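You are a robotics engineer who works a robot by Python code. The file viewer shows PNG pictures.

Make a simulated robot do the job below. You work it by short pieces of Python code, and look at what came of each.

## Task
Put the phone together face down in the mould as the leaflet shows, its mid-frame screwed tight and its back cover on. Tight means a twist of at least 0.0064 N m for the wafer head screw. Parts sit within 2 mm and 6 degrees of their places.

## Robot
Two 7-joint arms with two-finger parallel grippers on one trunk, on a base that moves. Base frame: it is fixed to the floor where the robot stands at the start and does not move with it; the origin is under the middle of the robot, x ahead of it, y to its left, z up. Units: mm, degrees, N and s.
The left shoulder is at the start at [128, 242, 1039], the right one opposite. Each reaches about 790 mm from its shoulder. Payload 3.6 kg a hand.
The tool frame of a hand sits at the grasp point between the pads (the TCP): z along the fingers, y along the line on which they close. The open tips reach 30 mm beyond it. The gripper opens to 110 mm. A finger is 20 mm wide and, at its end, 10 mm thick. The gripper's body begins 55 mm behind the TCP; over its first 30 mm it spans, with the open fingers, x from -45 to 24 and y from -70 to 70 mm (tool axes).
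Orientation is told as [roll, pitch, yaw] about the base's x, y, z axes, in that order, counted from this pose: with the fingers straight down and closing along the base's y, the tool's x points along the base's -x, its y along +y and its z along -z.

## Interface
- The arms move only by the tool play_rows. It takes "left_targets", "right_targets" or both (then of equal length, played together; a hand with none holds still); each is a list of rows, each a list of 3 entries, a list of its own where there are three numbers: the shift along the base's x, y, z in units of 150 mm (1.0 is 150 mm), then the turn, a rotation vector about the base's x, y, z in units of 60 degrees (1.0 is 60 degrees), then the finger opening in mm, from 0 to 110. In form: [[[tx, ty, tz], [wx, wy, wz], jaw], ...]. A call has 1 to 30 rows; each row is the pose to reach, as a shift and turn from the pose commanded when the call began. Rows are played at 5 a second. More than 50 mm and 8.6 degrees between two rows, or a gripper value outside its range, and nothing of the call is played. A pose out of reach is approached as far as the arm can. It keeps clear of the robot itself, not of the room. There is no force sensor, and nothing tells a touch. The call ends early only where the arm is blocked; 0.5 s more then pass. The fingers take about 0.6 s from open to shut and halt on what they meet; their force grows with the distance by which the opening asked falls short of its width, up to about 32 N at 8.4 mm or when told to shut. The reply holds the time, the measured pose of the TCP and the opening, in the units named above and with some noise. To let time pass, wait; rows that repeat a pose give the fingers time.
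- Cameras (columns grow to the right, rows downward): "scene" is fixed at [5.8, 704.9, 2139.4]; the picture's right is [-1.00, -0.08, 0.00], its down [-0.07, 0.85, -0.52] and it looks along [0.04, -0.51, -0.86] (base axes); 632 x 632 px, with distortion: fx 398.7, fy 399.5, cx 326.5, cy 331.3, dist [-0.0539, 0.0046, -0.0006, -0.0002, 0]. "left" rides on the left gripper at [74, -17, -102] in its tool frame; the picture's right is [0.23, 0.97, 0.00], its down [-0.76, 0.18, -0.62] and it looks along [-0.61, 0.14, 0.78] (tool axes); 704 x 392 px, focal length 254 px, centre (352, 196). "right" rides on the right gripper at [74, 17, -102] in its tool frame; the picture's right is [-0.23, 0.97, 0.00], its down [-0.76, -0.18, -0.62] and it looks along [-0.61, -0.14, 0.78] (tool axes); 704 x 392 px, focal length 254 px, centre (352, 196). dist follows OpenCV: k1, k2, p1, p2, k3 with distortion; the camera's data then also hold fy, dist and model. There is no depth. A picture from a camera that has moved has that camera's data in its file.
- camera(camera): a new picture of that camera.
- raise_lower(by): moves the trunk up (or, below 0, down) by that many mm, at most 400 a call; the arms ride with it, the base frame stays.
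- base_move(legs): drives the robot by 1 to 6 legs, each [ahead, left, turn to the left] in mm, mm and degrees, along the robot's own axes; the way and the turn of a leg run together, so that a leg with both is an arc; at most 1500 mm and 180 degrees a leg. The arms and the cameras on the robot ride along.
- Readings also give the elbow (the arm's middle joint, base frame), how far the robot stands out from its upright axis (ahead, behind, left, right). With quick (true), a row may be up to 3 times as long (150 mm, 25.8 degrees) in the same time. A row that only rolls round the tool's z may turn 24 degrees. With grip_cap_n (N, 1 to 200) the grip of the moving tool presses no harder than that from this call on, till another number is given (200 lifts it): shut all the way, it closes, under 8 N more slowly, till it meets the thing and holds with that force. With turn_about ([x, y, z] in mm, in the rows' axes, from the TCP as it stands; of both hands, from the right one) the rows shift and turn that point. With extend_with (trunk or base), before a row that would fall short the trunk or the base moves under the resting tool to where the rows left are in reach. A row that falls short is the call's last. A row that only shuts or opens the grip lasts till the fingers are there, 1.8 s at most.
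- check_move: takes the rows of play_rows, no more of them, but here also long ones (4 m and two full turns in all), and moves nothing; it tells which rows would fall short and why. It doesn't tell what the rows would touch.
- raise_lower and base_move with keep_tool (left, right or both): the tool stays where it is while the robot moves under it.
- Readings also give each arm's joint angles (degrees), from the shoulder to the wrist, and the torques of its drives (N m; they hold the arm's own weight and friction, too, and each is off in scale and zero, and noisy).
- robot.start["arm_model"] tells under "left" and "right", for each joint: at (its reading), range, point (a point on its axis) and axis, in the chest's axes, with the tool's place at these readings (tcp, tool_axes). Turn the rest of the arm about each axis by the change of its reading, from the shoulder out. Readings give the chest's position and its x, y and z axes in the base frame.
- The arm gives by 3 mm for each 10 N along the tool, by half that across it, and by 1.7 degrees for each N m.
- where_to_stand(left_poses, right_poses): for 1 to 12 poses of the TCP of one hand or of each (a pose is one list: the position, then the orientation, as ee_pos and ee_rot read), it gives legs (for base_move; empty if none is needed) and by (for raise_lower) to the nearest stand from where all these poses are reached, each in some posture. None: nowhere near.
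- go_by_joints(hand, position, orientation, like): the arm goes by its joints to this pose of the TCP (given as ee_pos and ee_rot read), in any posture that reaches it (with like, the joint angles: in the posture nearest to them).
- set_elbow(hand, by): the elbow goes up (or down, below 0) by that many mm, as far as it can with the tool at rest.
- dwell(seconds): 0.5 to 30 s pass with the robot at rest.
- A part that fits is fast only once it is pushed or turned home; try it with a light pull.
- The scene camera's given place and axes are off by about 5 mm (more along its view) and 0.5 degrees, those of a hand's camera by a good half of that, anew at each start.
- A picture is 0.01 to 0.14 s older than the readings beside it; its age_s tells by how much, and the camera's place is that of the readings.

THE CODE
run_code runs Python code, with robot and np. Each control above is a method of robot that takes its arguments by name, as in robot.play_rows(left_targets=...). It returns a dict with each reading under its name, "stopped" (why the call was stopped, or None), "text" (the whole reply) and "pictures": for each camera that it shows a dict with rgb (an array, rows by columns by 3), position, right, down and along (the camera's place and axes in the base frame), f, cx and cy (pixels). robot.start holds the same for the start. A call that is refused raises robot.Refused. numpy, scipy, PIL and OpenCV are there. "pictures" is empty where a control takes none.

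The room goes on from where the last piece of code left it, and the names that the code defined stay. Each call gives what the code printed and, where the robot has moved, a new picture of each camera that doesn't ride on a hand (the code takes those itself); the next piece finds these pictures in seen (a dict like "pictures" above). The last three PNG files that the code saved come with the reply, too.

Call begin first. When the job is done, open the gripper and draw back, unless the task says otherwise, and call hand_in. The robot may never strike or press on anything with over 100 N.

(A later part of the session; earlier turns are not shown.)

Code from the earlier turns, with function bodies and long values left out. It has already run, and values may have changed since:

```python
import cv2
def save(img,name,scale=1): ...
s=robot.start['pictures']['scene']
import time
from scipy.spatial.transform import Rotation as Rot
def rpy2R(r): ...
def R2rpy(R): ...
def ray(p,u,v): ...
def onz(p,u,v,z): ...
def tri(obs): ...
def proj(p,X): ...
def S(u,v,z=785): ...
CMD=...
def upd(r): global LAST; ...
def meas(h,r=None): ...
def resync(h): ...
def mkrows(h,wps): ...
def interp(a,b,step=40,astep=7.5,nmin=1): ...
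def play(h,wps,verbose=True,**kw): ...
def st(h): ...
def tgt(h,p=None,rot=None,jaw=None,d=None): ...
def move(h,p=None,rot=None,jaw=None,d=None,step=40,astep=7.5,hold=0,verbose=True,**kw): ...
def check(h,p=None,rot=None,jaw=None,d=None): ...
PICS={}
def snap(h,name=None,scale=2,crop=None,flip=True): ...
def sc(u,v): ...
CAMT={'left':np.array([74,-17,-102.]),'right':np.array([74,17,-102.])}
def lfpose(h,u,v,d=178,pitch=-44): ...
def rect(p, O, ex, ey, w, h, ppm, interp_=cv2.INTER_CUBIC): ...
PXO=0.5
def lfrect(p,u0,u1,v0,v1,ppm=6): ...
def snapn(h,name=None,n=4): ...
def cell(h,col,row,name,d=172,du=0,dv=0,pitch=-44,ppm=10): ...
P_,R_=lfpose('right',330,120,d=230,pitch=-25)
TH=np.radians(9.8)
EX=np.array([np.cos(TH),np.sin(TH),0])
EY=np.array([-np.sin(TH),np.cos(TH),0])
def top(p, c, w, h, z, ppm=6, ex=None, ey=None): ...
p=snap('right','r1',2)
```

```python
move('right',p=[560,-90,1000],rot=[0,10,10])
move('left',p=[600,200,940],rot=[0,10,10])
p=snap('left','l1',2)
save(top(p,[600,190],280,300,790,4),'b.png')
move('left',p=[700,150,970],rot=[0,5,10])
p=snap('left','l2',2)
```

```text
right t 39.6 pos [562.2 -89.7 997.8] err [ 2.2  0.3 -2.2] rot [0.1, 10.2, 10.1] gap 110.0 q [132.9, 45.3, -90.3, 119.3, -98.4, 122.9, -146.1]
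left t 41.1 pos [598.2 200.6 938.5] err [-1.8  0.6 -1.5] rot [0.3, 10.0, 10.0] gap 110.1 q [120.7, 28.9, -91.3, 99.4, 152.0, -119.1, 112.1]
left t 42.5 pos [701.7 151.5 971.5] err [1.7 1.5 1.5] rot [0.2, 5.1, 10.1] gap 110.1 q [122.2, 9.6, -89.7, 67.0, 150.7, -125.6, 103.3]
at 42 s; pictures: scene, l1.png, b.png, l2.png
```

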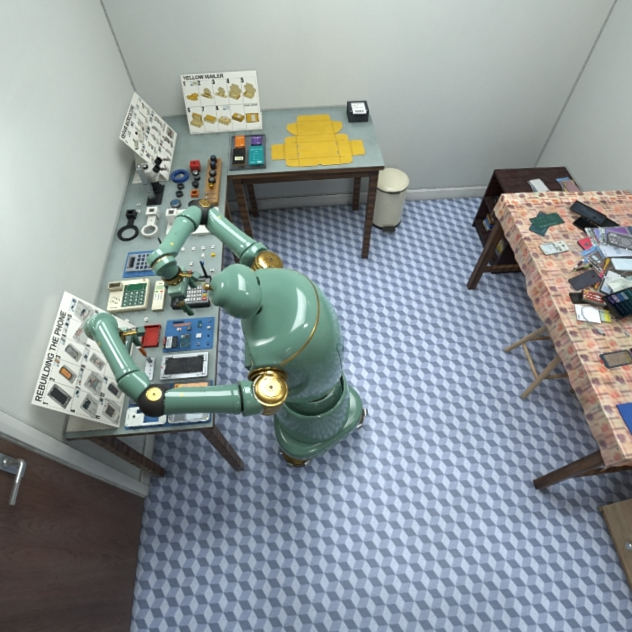

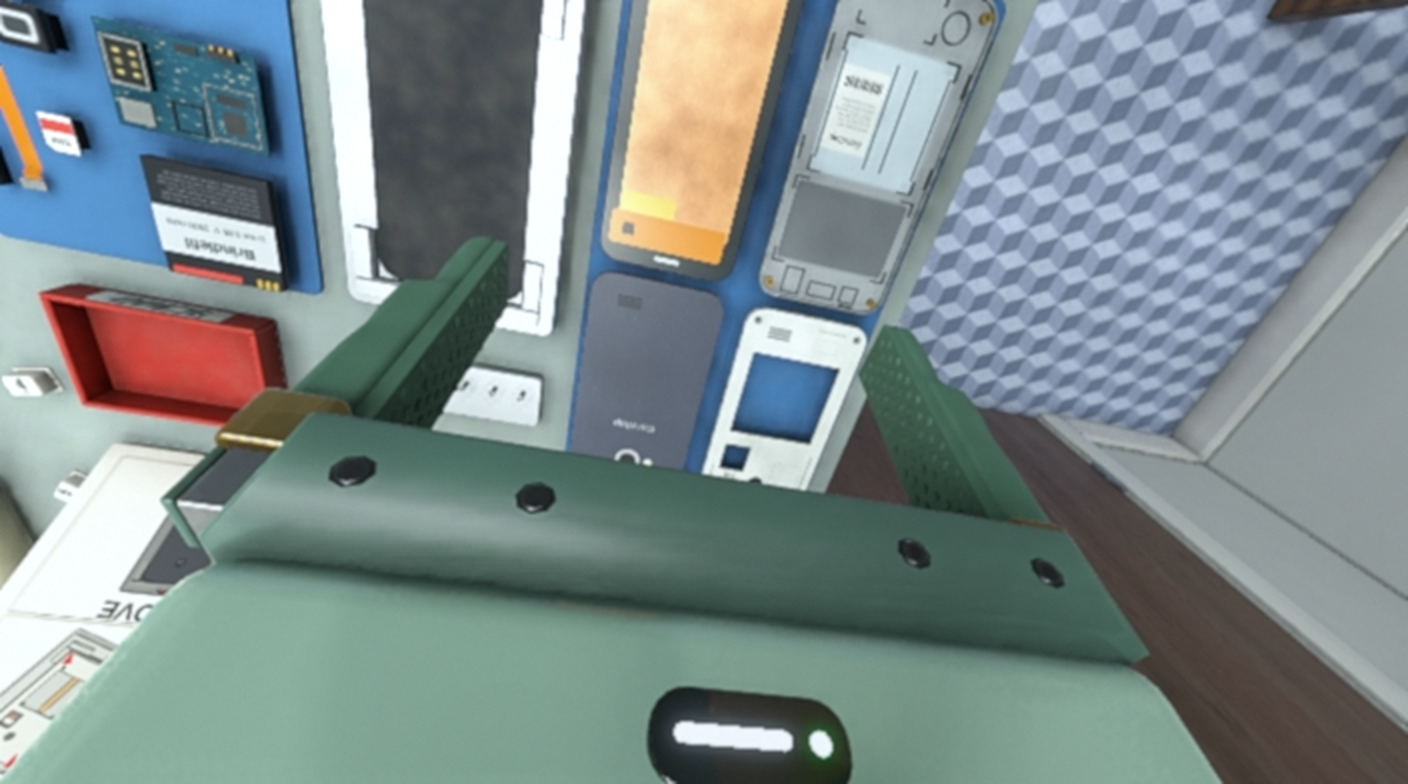

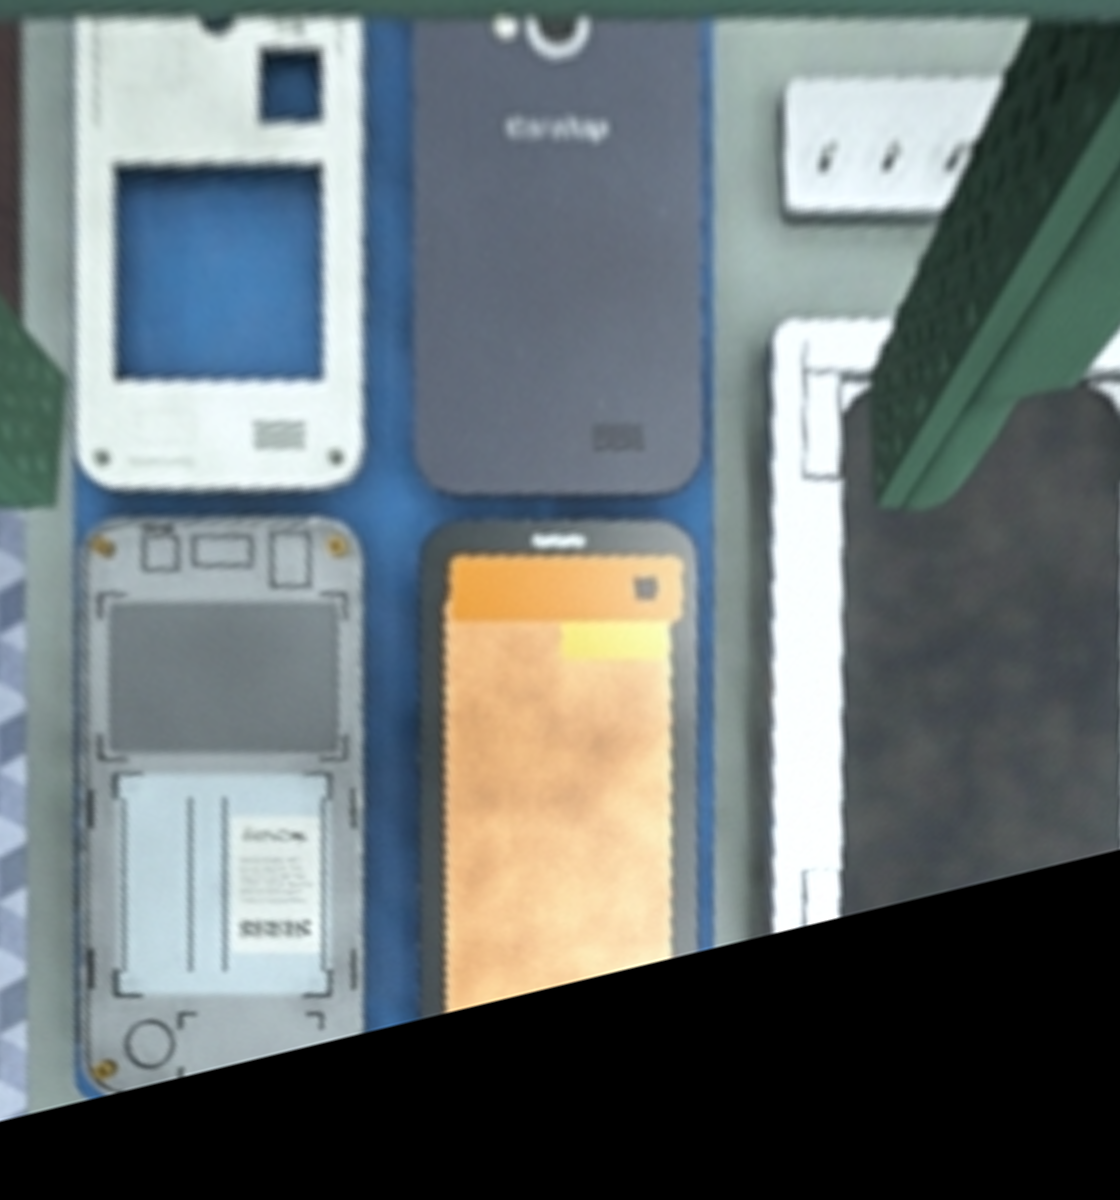

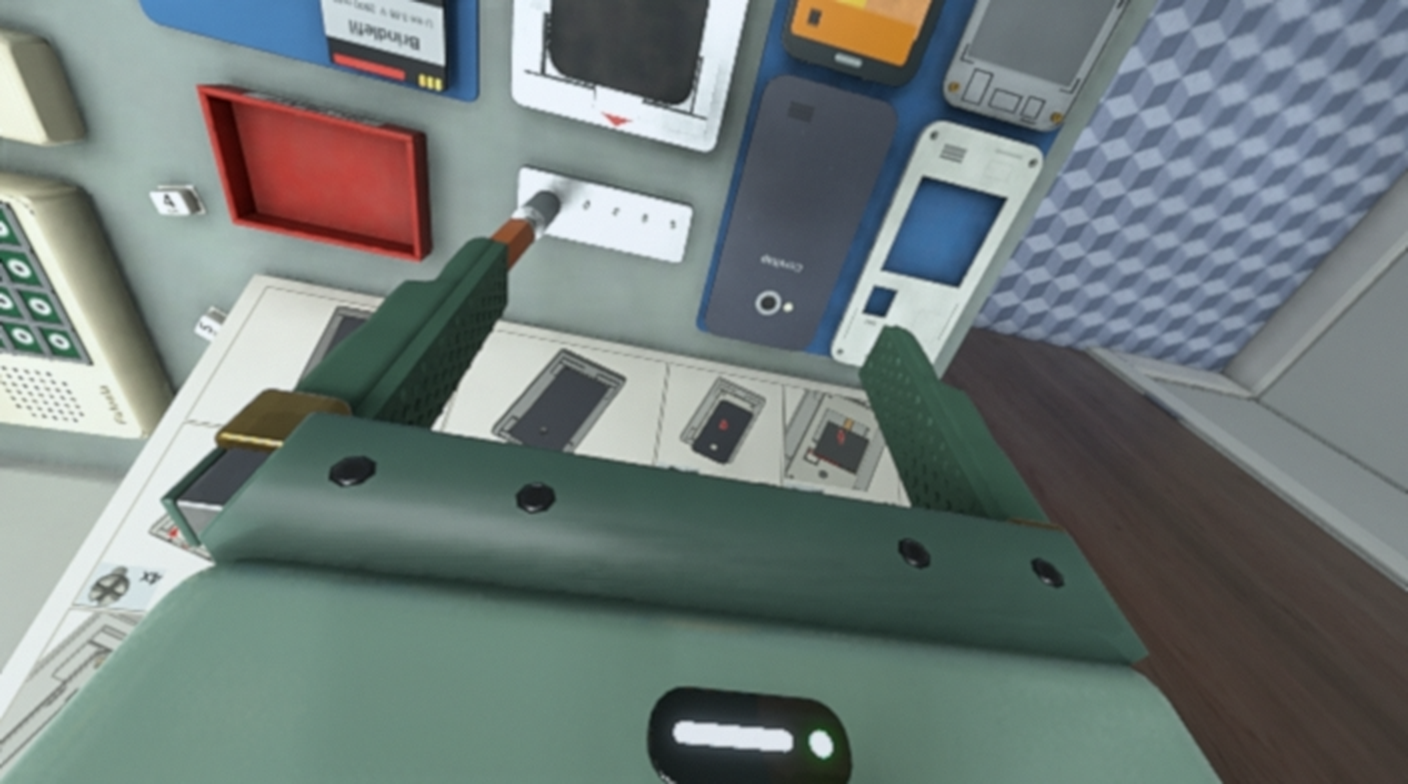

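```python
def look(h,name=None,wait=0.6):
    r=upd(robot.dwell(seconds=wait))
    p=robot.camera(camera=h)['pictures'][h]
    p['hand']=h;p['tcp']=np.array(r[h+'_ee_pos'],float);p['rpy']=np.array(r[h+'_ee_rot'],float);p['q']=np.array(r[h+'_joint angles']);p['gap']=r[h+'_finger_gap']
    p['cmd']=(CMD[h][0].copy(),CMD[h][1].copy());p['t']=r['time'];p['chest']=np.array(r['chest position']);p['tau']=np.array(r[h+'_joint torques'])
    if name: PICS[name]=p;p['name']=name
    return p
def aim(h,T,dist,rot,a=20):
    # pose so that the target T lies dist from the camera, a degrees off tool z (towards the fingers)
    R=rpy2R(rot);s_=1 if h=='left' else -1
    d=np.array([-np.sin(np.radians(a)),s_*0.08,np.cos(np.radians(a))]);d/=np.linalg.norm(d)
    c=np.array(T,float)-R@d*dist
    return c-R@CAMT[h],R
def lowest(P,R):
    pts=np.array([[x,y,30] for x in(-10,10) for y in(-66,66)]+[[x,y,-55] for x in(-45,24) for y in(-70,70)]+[[100,y,-85] for y in(-45,45)])
    return (P+pts@R.T)[:,2].min()
CAL={'left':[],'right':[]}
plan=[([540,150,795],220,[0,10,10]),([540,200,795],190,[0,0,10]),([530,240,795],190,[0,20,10]),([540,200,795],200,[0,10,40]),([540,200,795],200,[0,5,70]),([550,130,795],210,[15,10,40]),
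([550,130,795],210,[-15,10,10]),([550,130,795],200,[0,10,-20]),([560,150,795],200,[0,10,-50]),([560,100,795],260,[0,10,-20]),([560,60,795],220,[0,-15,10]),([580,40,795],200,[0,15,0]),([600,220,795],200,[0,0,10]),([660,250,795],200,[0,5,20])]
for T,d,rot in plan:
    P_,R_=aim('left',T,d,rot);print(P_,round(lowest(P_,R_)),end=' ');check('left',p=P_,rot=R_)
```

```text
[556.92 152.43 897.67] 866 every row is in reach
[548.76 203.42 870.97] 841 every row is in reach
[563.8  247.84 863.24] 832 every row is in reach
[555.06 214.01 878.03] 847 every row is in reach
[543.54 212.79 879.51] 849 every row is in reach
[579.59 123.15 884.74] 838 every row is in reach
[563.67 157.55 884.61] 838 every row is in reach
[569.67 123.96 878.03] 847 every row is in reach
[574.01 134.94 878.03] 847 every row is in reach
[568.27  93.02 936.93] 906 every row is in reach
[532.61  54.62 895.27] 864 every row is in reach
[607.7   41.05 875.93] 844 every row is in reach
[605.54 222.04 880.34] 850 every row is in reach
[672.07 255.51 879.51] 849 every row is in reach
at 42 s; pictures: scene
```

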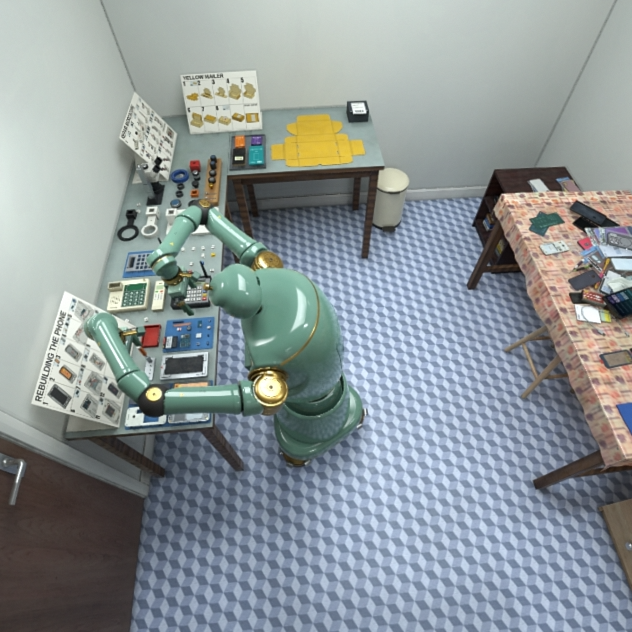

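```python
sn=seen['scene']
move('right',p=[500,-200,1080],rot=[0,0,10])
print([onz(s,202,262,z) for z in (900,950,1000)],onz(s,209,277,820))
print([onz(s,159,238,z) for z in (950,1000,1050)],onz(s,170,262,950),onz(s,177,283,830))
move('left',p=[600,170,970],rot=[0,10,10])
for i,(T,d,rot) in enumerate(plan):
    P_,R_=aim('left',T,d,rot);move('left',p=P_,rot=R_,verbose=False)
    e0=meas('left')[0]-P_
    p=look('left','cl%d'%i);CAL['left'].append(p)
    print(i,e0,p['tcp']-P_,p['rpy'],p['q'],p['chest'])
def sheet(ps,name,n=3,sc_=0.75):
    ims=[cv2.resize(p['rgb'],None,fx=sc_,fy=sc_,interpolation=cv2.INTER_AREA) for p in ps]
    while len(ims)%n: ims.append(ims[0]*0)
    save(np.vstack([np.hstack(ims[i:i+n]) for i in range(0,len(ims),n)]),name)
sheet(CAL['left'],'a.png')
```

```text
right t 43.7 pos [ 500.1 -199.1 1079.5] err [ 0.1  0.9 -0.5] rot [0.2, -0.1, 10.1] gap 110.0 q [154.3, 66.2, -86.9, 129.5, -100.6, 143.4, -164.0]
[array([ 599.57, -326.73,  900.  ]), array([ 575.61, -285.11,  950.  ]), array([ 551.66, -243.49, 1000.  ])] [ 587.59 -314.04  820.  ]
[array([ 786.21, -398.79,  950.  ]), array([ 753.4, -352.4, 1000. ]), array([ 720.59, -306.  , 1050.  ])] [ 702.72 -275.79  950.  ] [ 710.29 -264.81  830.  ]
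left t 44.7 pos [601.  172.3 969.6] err [ 1.   2.3 -0.4] rot [0.2, 9.6, 9.9] gap 110.1 q [124.3, 23.8, -90.3, 95.8, 156.6, -121.0, 115.1]
0 [1.08 1.67 0.83] [0.98 1.47 0.93] [-0.1 10.  10. ] [ 116.2   25.6  -90.7  109.3  144.3 -111.2  120. ] [ 237.4   30.7 1043.1]
1 [-3.16  2.28  2.13] [-3.16  2.08  2.33] [ 0.1  0.  10.1] [ 113.6   36.2  -91.3  122.1  130.  -108.6  120.7] [ 237.4   30.7 1043.1]
2 [-2.    1.76  2.36] [-1.    1.16  3.16] [-0.2 20.  10. ] [ 111.    38.1  -93.4  104.4  150.5 -118.1  106.6] [ 235.3   31.3 1046.5]
3 [-0.66  1.29  2.27] [-0.66  1.39  2.27] [ 0.1  9.8 40. ] [ 116.9   39.2  -95.7  115.8  137.6 -101.6  136.8] [ 235.3   31.3 1046.5]
4 [-1.44  1.01  2.49] [-0.94  1.01  2.09] [ 0.   4.9 69.8] [ 122.7   40.  -100.7  122.5  130.9  -94.8  168.9] [ 235.6   29.9 1045. ]
5 [0.41 1.25 3.26] [0.41 1.25 3.26] [15.1 10.2 40. ] [ 121.    12.6 -100.8   93.3  154.1 -113.5  143.9] [ 235.6   29.8 1045. ]
6 [-0.37  2.95  1.89] [1.63 1.75 1.29] [-14.6   9.9   9.9] [ 104.2   34.1  -80.1  113.2  135.1 -103.5  112.9] [ 237.2   30.2 1044. ]
7 [ 0.53 -0.16  2.47] [0.53 0.14 2.37] [  0.   10.1 -20. ] [ 110.2   16.6  -87.5  102.8  143.3 -121.7   99.1] [ 237.    30.1 1044.5]
8 [0.29 1.16 1.97] [0.39 1.26 1.87] [ -0.2  10.1 -49.9] [ 106.8   16.5  -83.7  103.9  144.3 -132.6   77.2] [ 235.8   29.8 1045.8]
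9 [1.43 0.78 1.77] [0.73 2.08 1.27] [  0.1   9.8 -20.2] [ 119.9   11.3  -87.4   97.8  153.  -122.4  100. ] [ 237.6   30.1 1043.9]
10 [0.79 2.28 0.93] [1.29 1.98 1.43] [ -0.2 -15.1   9.9] [ 123.     7.2  -93.6  119.3  121.4 -104.8  145.1] [ 237.3   30.5 1042.3]
11 [1.8  0.25 2.97] [1.7  0.65 1.57] [ 0.  15.  -0.1] [ 112.5    0.5  -91.5   78.9  147.9 -116.6  107.8] [ 237.3   30.5 1042.3]
12 [-0.34  0.26  1.56] [-0.34  0.06  1.56] [ 0.2  0.  10.3] [ 113.    34.6  -89.6  109.3  131.6 -112.2  111.6] [ 237.4   30.8 1042.9]
13 [-4.87 -0.01  0.49] [-2.87 -0.41  1.09] [ 0.2  5.1 20.1] [ 112.5   30.8  -90.8   88.   136.7 -114.9  105.5] [ 237.5   30.8 1042.9]
at 71 s; pictures: scene, a.png
```

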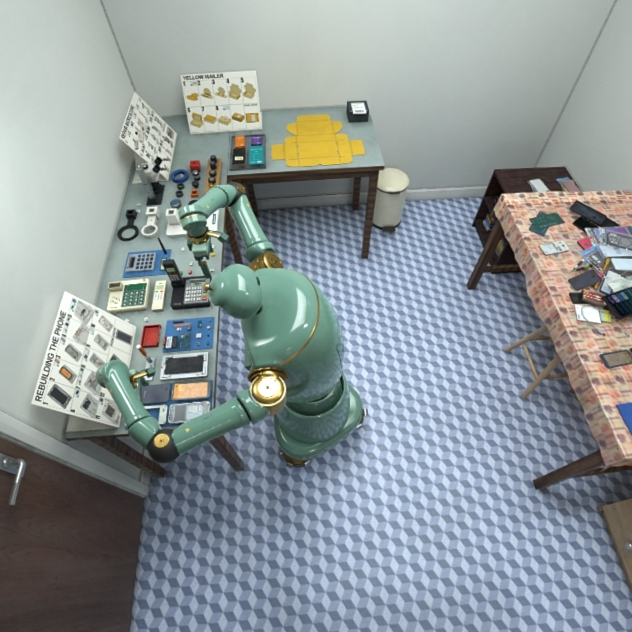

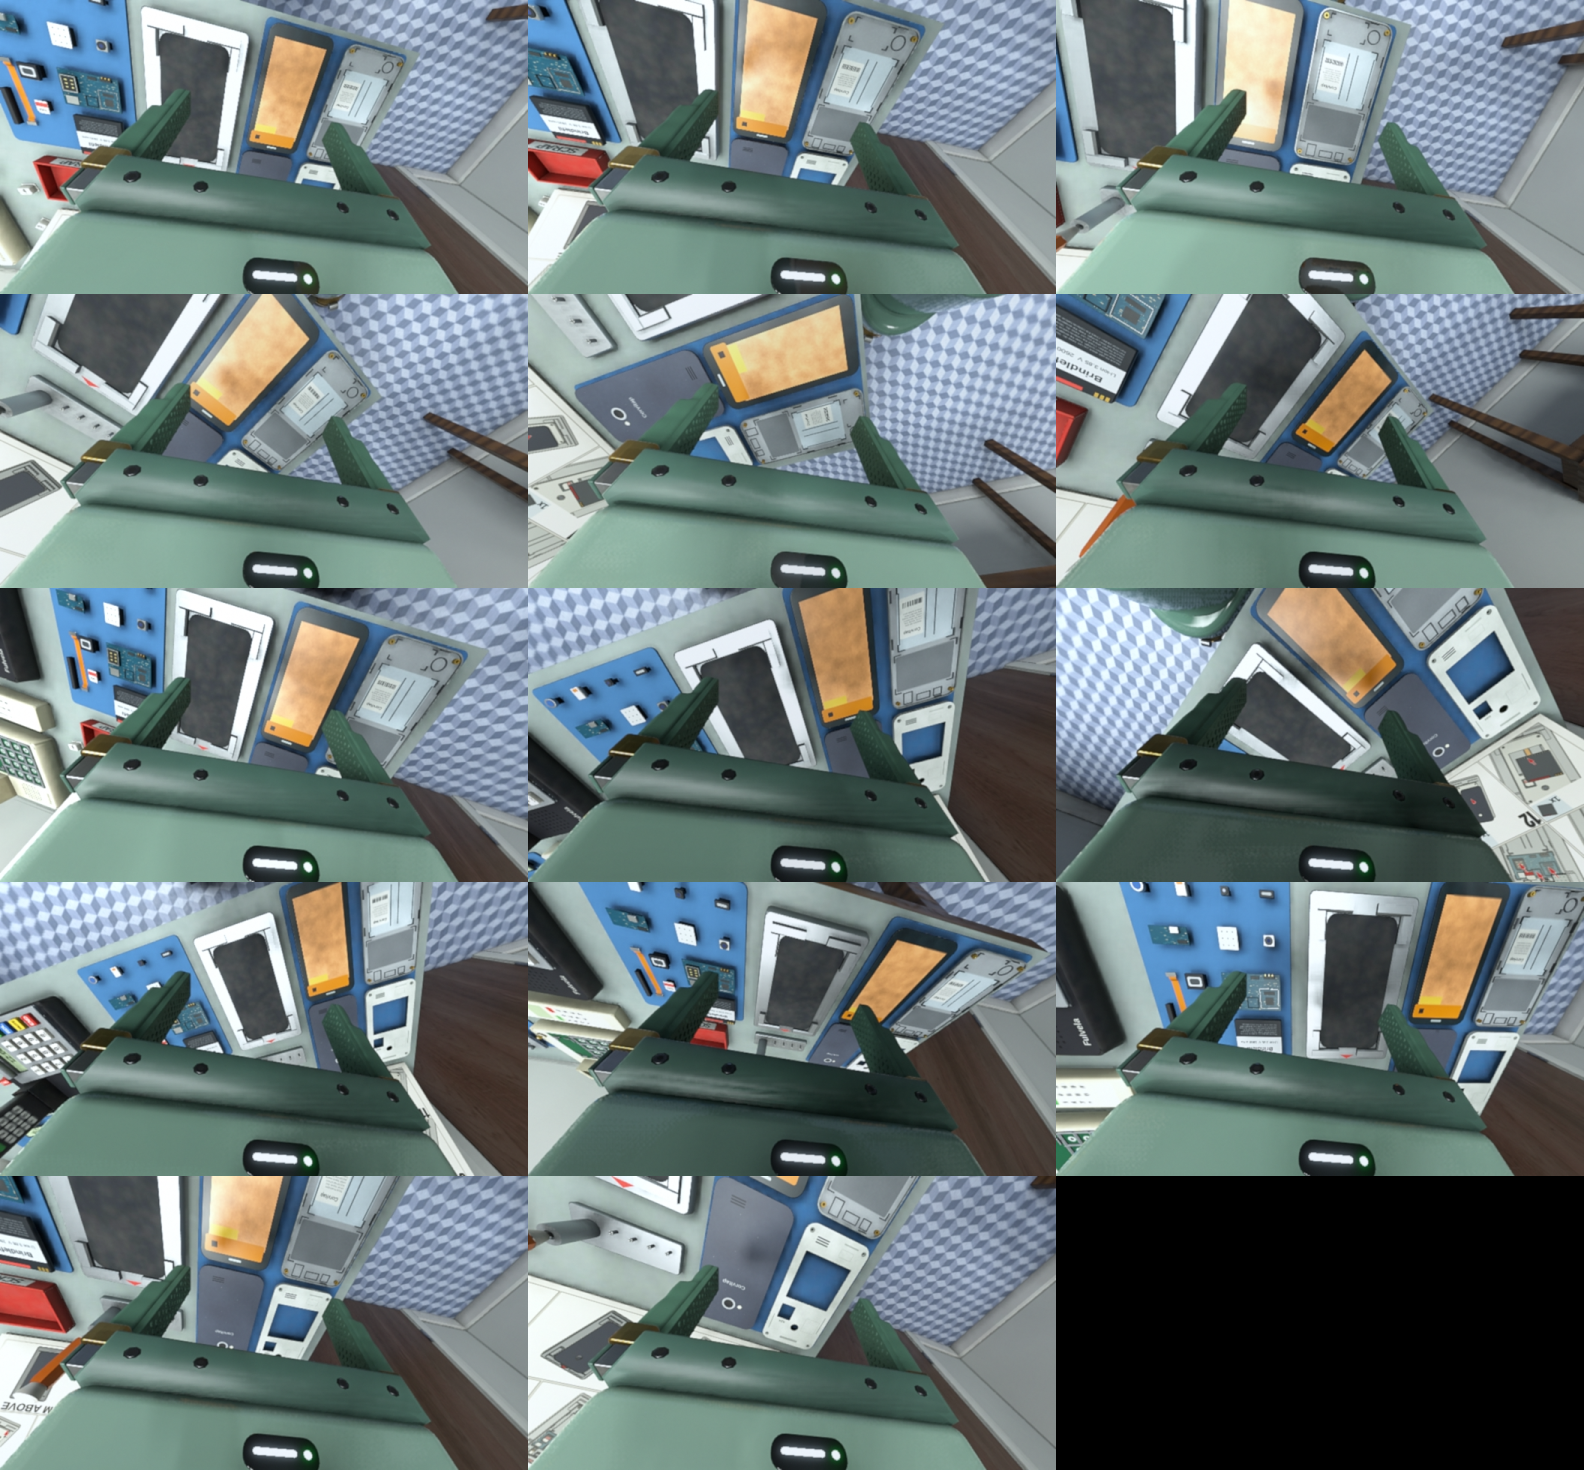

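```python
move('left',p=[600,300,1000],rot=[0,0,10])
move('left',p=[500,380,1040],rot=[0,0,10])
planR=[([600,-30,795],220,[0,10,10]),([580,-40,795],180,[0,0,10]),([570,-40,795],185,[0,20,10]),([590,-20,795],200,[0,10,40]),([590,-20,795],200,[0,5,70]),([590,0,795],200,[0,5,100]),([590,0,795],210,[15,10,40]),
([580,20,795],210,[-15,10,10]),([590,20,795],200,[0,10,-20]),([570,60,795],200,[0,10,-45]),([570,80,795],260,[0,10,30]),([580,40,795],220,[0,-15,10]),([560,100,795],200,[0,15,20]),([550,170,795],200,[0,0,10]),([540,200,795],200,[0,5,40]),([620,0,795],180,[0,0,10])]
move('right',p=[560,-60,1020],rot=[0,0,10])
for T,d,rot in planR:
    P_,R_=aim('right',T,d,rot);print(P_,round(lowest(P_,R_)),end=' ');check('right',p=P_,rot=R_)
```

```text
left t 72.6 pos [ 599.1  301.1 1000.6] err [-0.9  1.1  0.6] rot [0.0, -0.5, 10.1] gap 110.1 q [128.6, 44.2, -89.1, 104.1, 152.8, -126.0, 106.4]
left t 74.6 pos [ 499.6  379.  1039.3] err [-0.4 -1.  -0.7] rot [0.1, -0.2, 10.0] gap 110.1 q [166.3, 61.3, -121.3, 117.7, 163.8, -120.9, 92.6]
right t 76.0 pos [ 558.8  -58.5 1020. ] err [-1.2  1.5  0. ] rot [-0.1, 0.3, 10.0] gap 110.0 q [135.3, 40.2, -85.7, 121.0, -101.4, 120.9, -137.8]
[616.73 -26.5  897.67] 866 every row is in reach
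[592.9  -40.41 861.61] 832 every row is in reach
[604.51 -36.2  858.25] 827 every row is in reach
[606.41  -7.6  878.03] 847 every row is in reach
[595.51  -7.93 879.51] 849 right hand would fall short: row 7, 8 (row 7: joint 7 at its end (1 is at the shoulder); short by 19.0 mm and 8.0 degrees; another posture of the arm reaches the last pose; with extend_with the robot looks for a place from which the rows are in reach)
[588.74  13.21 879.51] 849 right hand would fall short: row 7, 8, 9, 10, 11, 12 (row 7: joint 7 at its end (1 is at the shoulder); short by 14.0 mm and 9.0 degrees; another posture of the arm reaches the last pose; with extend_with the robot looks for a place from which the rows are in reach)
[619.89  -7.24 884.61] 838 every row is in reach
[593.77  47.07 884.74] 838 every row is in reach
[608.95  11.99 878.03] 847 every row is in reach
[583.78  44.73 878.03] 847 every row is in reach
[576.93  88.31 936.93] 906 every row is in reach
[552.42  35.69 895.27] 864 every row is in reach
[586.39 108.49 875.93] 844 every row is in reach
[555.91 169.97 880.34] 850 every row is in reach
[550.81 207.7  879.51] 849 every row is in reach
[632.9   -0.41 861.61] 832 every row is in reach
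at 76 s; pictures: scene
```

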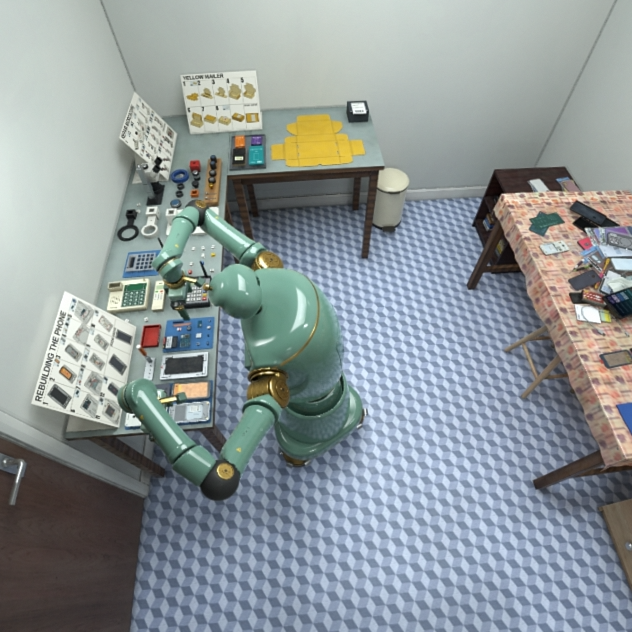

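```python
planR=[([600,-30,795],220,[0,10,10]),([580,-40,795],180,[0,0,10]),([570,-40,795],185,[0,20,10]),([590,-20,795],200,[0,10,35]),([590,0,795],210,[15,10,30]),
([580,20,795],210,[-15,10,10]),([590,20,795],200,[0,10,-20]),([590,-20,795],200,[0,5,-50]),([590,-20,795],190,[0,0,-80]),([570,60,795],200,[0,10,-80]),([570,60,795],200,[0,10,-45]),([570,80,795],260,[0,10,30]),([580,40,795],220,[0,-15,10]),([560,100,795],200,[0,15,20]),([550,170,795],200,[0,0,10]),([540,200,795],200,[0,5,35]),([610,0,795],180,[0,0,10])]
for i,(T,d,rot) in enumerate(planR):
    P_,R_=aim('right',T,d,rot);move('right',p=P_,rot=R_,verbose=False)
    e0=meas('right')[0]-P_
    p=look('right','cr%d'%i);CAL['right'].append(p)
    print(i,e0,p['tcp']-P_,p['rpy'],p['q'],p['chest'])
sheet(CAL['right'],'a.png')
```

```text
0 [-1.83 -0.   -0.57] [-2.03 -0.1  -0.37] [ 0.   9.8 10.1] [ 119.4   33.8  -95.4  108.5 -106.7  110.5 -141.8] [ 235.6   30.7 1042.4]
1 [-2.4   2.51  1.49] [-2.2   2.91  0.99] [ 0.1 -0.2 10.1] [ 116.3   38.2  -96.4  123.2 -117.3  103.  -127.8] [ 235.6   30.7 1042.4]
2 [-1.81  0.9   0.85] [-1.61  1.1   1.05] [ 0.1 19.8 10.2] [ 114.6   33.6  -98.3  105.3 -102.8  110.6 -145.7] [ 235.6   30.8 1042.4]
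3 [-2.63  1.68  1.37] [-2.53  1.38  1.27] [-0.1 10.1 35.1] [ 120.4   28.   -99.6  108.  -107.1  108.5 -161.9] [ 235.6   30.7 1042.4]
4 [-0.58  0.12  1.09] [-0.38 -0.08  1.49] [15.  10.  30.1] [ 113.9   36.3  -92.3  105.8  -99.4  102.4 -161.9] [ 235.6   30.7 1042.4]
5 [-1.67 -0.07  0.16] [-1.77  0.23  0.16] [-14.8  10.    9.9] [ 123.    11.3 -102.4   96.9 -107.4  117.1 -138.2] [ 235.6   30.8 1042.4]
6 [-1.45 -0.89  1.77] [-1.45 -0.89  1.77] [ -0.4  10.  -20.2] [ 113.4   30.1  -91.4  108.  -108.5  105.4 -105.7] [ 235.6   30.7 1042.4]
7 [0.5  1.51 1.79] [0.5  1.71 1.69] [  0.2   5.2 -50. ] [ 112.5   39.2  -89.   120.1 -115.4  106.   -72.5] [ 235.6   30.7 1042.4]
8 [-0.08  1.2  -0.17] [ 0.02  1.   -0.17] [ -0.1   0.1 -79.8] [ 111.1   36.6  -88.8  122.2 -122.2  111.4  -40.7] [ 235.6   30.7 1042.4]
9 [0.97 0.62 1.57] [0.87 0.72 1.37] [ -0.3  10.1 -79.8] [ 104.5   28.9  -81.3  119.2 -122.2  106.   -33.5] [ 236.    30.1 1044.2]
10 [-1.18  0.17  0.87] [-0.88  0.47  0.67] [ -0.2  10.1 -45.1] [ 108.8   26.8  -86.2  111.8 -113.4  103.8  -72.3] [ 236.    30.1 1044.2]
11 [ 0.27 -0.41  1.87] [ 0.67 -0.21  1.37] [-0.1 10.2 30.2] [ 124.6   11.   -93.5   95.6 -101.9  113.6 -153.7] [ 237.7   30.9 1042.8]
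12 [-1.62  1.71 -0.27] [-1.92  1.91 -0.77] [  0.1 -15.    9.8] [ 122.7   22.   -94.6  128.8 -125.8  104.3 -105.7] [ 237.7   30.9 1042.8]
13 [-1.19  1.91  0.57] [-1.09  2.21  0.37] [ 0.1 15.1 20.1] [ 116.7    7.2  -96.8   88.4 -101.8  109.1 -145.6] [ 237.7   31.  1042.8]
14 [-1.71  0.43  0.76] [-1.71  0.43  0.66] [ 0.1  0.  10.2] [ 117.6   -1.2  -93.6   93.  -112.8  103.5 -119.1] [ 237.7   31.  1042.8]
15 [-1.54  1.47  1.19] [-1.84  1.47  1.09] [ 0.   5.2 35. ] [ 118.9  -10.1  -96.3   79.  -105.7  104.4 -150.4] [ 237.7   31.  1042.8]
16 [-2.   -1.09  0.59] [-2.   -0.69  0.59] [ 0.1  0.  10.3] [ 117.9   30.4  -99.5  112.1 -113.8   99.5 -130.2] [ 235.8   30.6 1044.6]
at 109 s; pictures: scene, a.png
```

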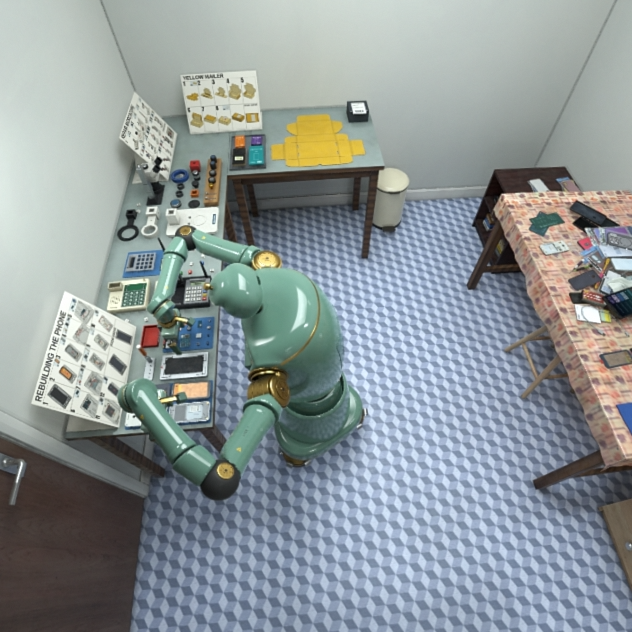

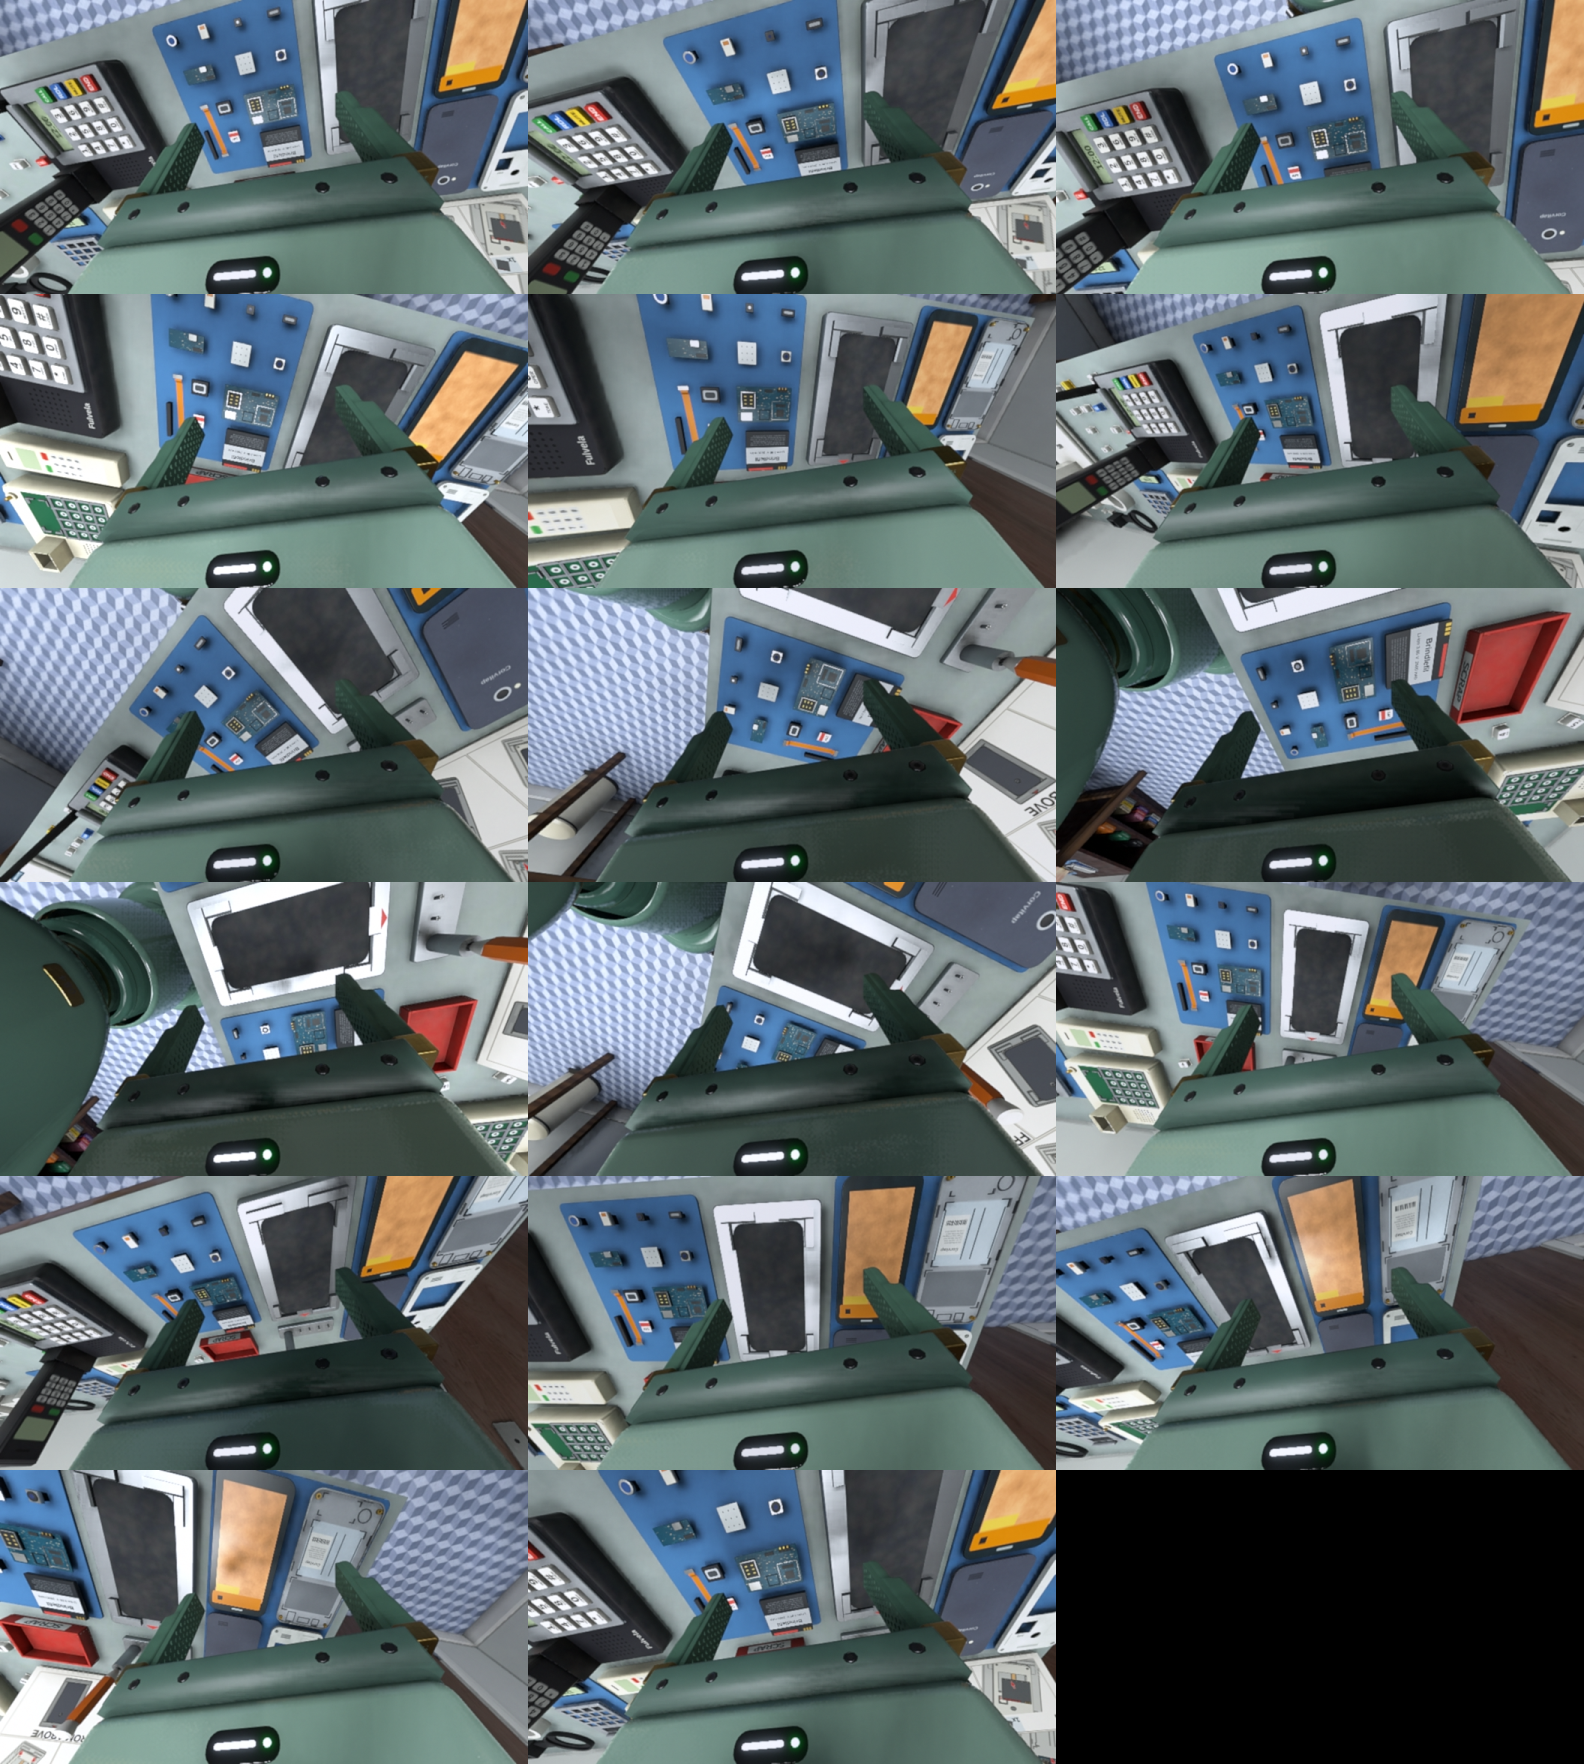

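```python
POLY={'left':np.array([(505,236),(470,236),(437,278),(400,280),(295,388),(260,390),(215,438),(158,500),(205,570),(0,775),(0,784),(1215,784),(1150,660),(1064,523),(1034,493),(969,390),(938,376),(907,325),(876,323),(855,372),(897,502),(438,427),(511,300)])/2,
'right':np.array([(522,324),(495,328),(463,383),(438,390),(370,510),(333,520),(303,570),(258,650),(268,670),(183,784),(1372,784),(1183,565),(1188,535),(1155,495),(1173,450),(1127,402),(1110,400),(1002,286),(964,281),(927,241),(892,244),(892,310),(962,429),(495,502),(551,375)])/2}
MASK={}
for h in POLY:
    m=np.full((392,704),255,np.uint8);cv2.fillPoly(m,[POLY[h].round().astype(np.int32)],0);m=cv2.erode(m,np.ones((5,5),np.uint8));m[:1]=0;m[:,:1]=0;m[:,-1:]=0;MASK[h]=m
def camR(p): 
    U,_,Vt=np.linalg.svd(np.stack([p['right'],p['down'],p['along']],1));return U@Vt
GM={}
for h in CAL:
    ts=[rpy2R(p['rpy']).T@(p['position']-p['tcp']) for p in CAL[h]]
    Rs=Rot.from_matrix([rpy2R(p['rpy']).T@camR(p) for p in CAL[h]])
    print(h,np.mean(ts,0),np.std(ts,0),(Rs*Rs.mean().inv()).as_rotvec(degrees=True).std(0))
    GM[h]=(np.mean(ts,0),Rs.mean().as_matrix())
print(GM)
# correction of camera in its own frame: rotvec(deg), shift(mm), focal scale
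HE={'left':np.zeros(7),'right':np.zeros(7)}
def toolpose(p):
    R=camR(p)@GM[p['hand']][1].T
    return 0.5*(p['tcp']+p['position']-R@GM[p['hand']][0]),R
def cor(p,own=True):
    h=p['hand'];x=HE[h]
    t,R=toolpose(p)
    if own and 'dpose' in p:
        t=t+p['dpose'][3:];R=Rot.from_rotvec(p['dpose'][:3],degrees=True).as_matrix()@R
    Rc=R@GM[h][1];c=t+R@GM[h][0]+Rc@x[3:6];Rc=Rc@Rot.from_rotvec(x[:3],degrees=True).as_matrix()
    return dict(rgb=p['rgb'],position=c,right=Rc[:,0],down=Rc[:,1],along=Rc[:,2],f=p['f']*(1+x[6]/100),cx=352.,cy=196.,hand=h,tool=(t,R))
def patch(c,g,X,half,res):
    n=int(round(half/res));a=np.arange(-n,n+1)*res
    G=np.array(X)[None,None]+a[None,:,None]*np.array([1.,0,0])+a[:,None,None]*np.array([0,1.,0])
    if (np.array(X)-c['position'])@c['along']<30: return None,None
    uv=(proj(c,G)-PXO).astype(np.float32)
    return cv2.remap(g,uv[...,0],uv[...,1],cv2.INTER_CUBIC),cv2.remap(MASK[c['hand']],uv[...,0],uv[...,1],cv2.INTER_NEAREST)
def gray(p):
    if 'g' not in p: p['g']=cv2.GaussianBlur(p['rgb'].astype(np.float32),(0,0),0.6)
    return p['g']
def subpix(r):
    _,mx,_,(i,j)=cv2.minMaxLoc(r)
    if not(0<i<r.shape[1]-1 and 0<j<r.shape[0]-1): return None
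    H=np.array([[r[j,i+1]+r[j,i-1]-2*r[j,i],(r[j+1,i+1]+r[j-1,i-1]-r[j+1,i-1]-r[j-1,i+1])/4],[0,r[j+1,i]+r[j-1,i]-2*r[j,i]]]);H[1,0]=H[0,1]
    g=np.array([r[j,i+1]-r[j,i-1],r[j+1,i]-r[j-1,i]])/2
    ev=np.linalg.eigvalsh(-H)
    if ev[0]<=0.12*ev[1]: return None
    d=-np.linalg.solve(H,g)
    if np.abs(d).max()>1: return None
    return i+d[0]-(r.shape[1]-1)/2,j+d[1]-(r.shape[0]-1)/2,mx
def match(cr,pr,X,c,p,search,half=5,res=0.33,thr=0.85):
    T,m=patch(cr,gray(pr),X,half,res)
    if T is None or m.min()==0: return None
    I,m=patch(c,gray(p),X,half+search,res)
    if I is None: return None
    k=int(search/res*0.6)
    if m[k:-k,k:-k].min()==0: return None
    o=subpix(cv2.matchTemplate(I,T,cv2.TM_CCOEFF_NORMED))
    if o is None or o[2]<thr: return None
    return proj(c,np.array(X)+np.array([o[0]*res,o[1]*res,0])),o[2]
VIEWS=CAL['left']+CAL['right']
refs=[PICS[n] for n in ['cl1','cl2','cl11','cl12','cl13','cl4','cr1','cr2','cr8','cr14','cr16','cr9']]
FE=[]
for pr in refs:
    c=cor(pr);g=cv2.cvtColor(pr['rgb'],cv2.COLOR_RGB2GRAY)
    pts=cv2.goodFeaturesToTrack(g,250,0.02,7,mask=cv2.erode(MASK[pr['hand']],np.ones((17,17),np.uint8)),blockSize=5)[:,0]+PXO
    for u,v in pts:
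        o,d=ray(c,u,v)
        if d[2]>-0.8: continue
        X=onz(c,u,v,797)
        e=(X-np.array([570,100,0]))
        if not(-95<e@EX<215 and -235<e@EY<215): continue
        if any(np.linalg.norm(f['X']-X)<5 for f in FE): continue
        FE.append(dict(X=X,ref=pr,uv=np.array([u,v])))
print(len(FE))
def track(search,thr=0.85,minv=4):
    C=[cor(p) for p in VIEWS]
    for f in FE:
        cr=cor(f['ref']);X=onz(cr,*f['uv'],f['X'][2]);ob=[]
        for k,(p,c) in enumerate(zip(VIEWS,C)):
            if p is f['ref']: ob.append((k,f['uv']));continue
            d=c['position']-X
            if d[2]/np.linalg.norm(d)<0.7: continue
            m=match(cr,f['ref'],X,c,p,search,thr=thr)
            if m is not None: ob.append((k,m[0]))
        f['obs']=ob
        if len(ob)>=minv:
            X,e=tri([(C[k],*uv) for k,uv in ob]);f['e']=e
            if 780<X[2]<830: f['X']=X
            else: f['obs']=[]
        else: f['obs']=[]
    print('features',sum(len(f['obs'])>0 for f in FE),'obs',sum(len(f['obs']) for f in FE),'median err',np.median(np.concatenate([f['e'] for f in FE if f['obs']])))
t0=time.time();track(7);print(time.time()-t0)
```

```text
left [  72.74  -17.42 -103.29] [0.89 1.1  0.77] [0.11 0.06 0.1 ]
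right [  73.22   16.72 -102.64] [0.47 0.92 0.98] [0.08 0.09 0.1 ]
{'left': (array([  72.74,  -17.42, -103.29]), array([[ 0.23, -0.76, -0.61],
       [ 0.97,  0.18,  0.14],
       [ 0.  , -0.62,  0.78]])), 'right': (array([  73.22,   16.72, -102.64]), array([[-0.23, -0.76, -0.61],
       [ 0.97, -0.18, -0.14],
       [-0.  , -0.62,  0.78]]))}
337
features 192 obs 1730 median err 1.16
18.861598253250122
at 109 s; pictures: none, as the robot has not moved
```

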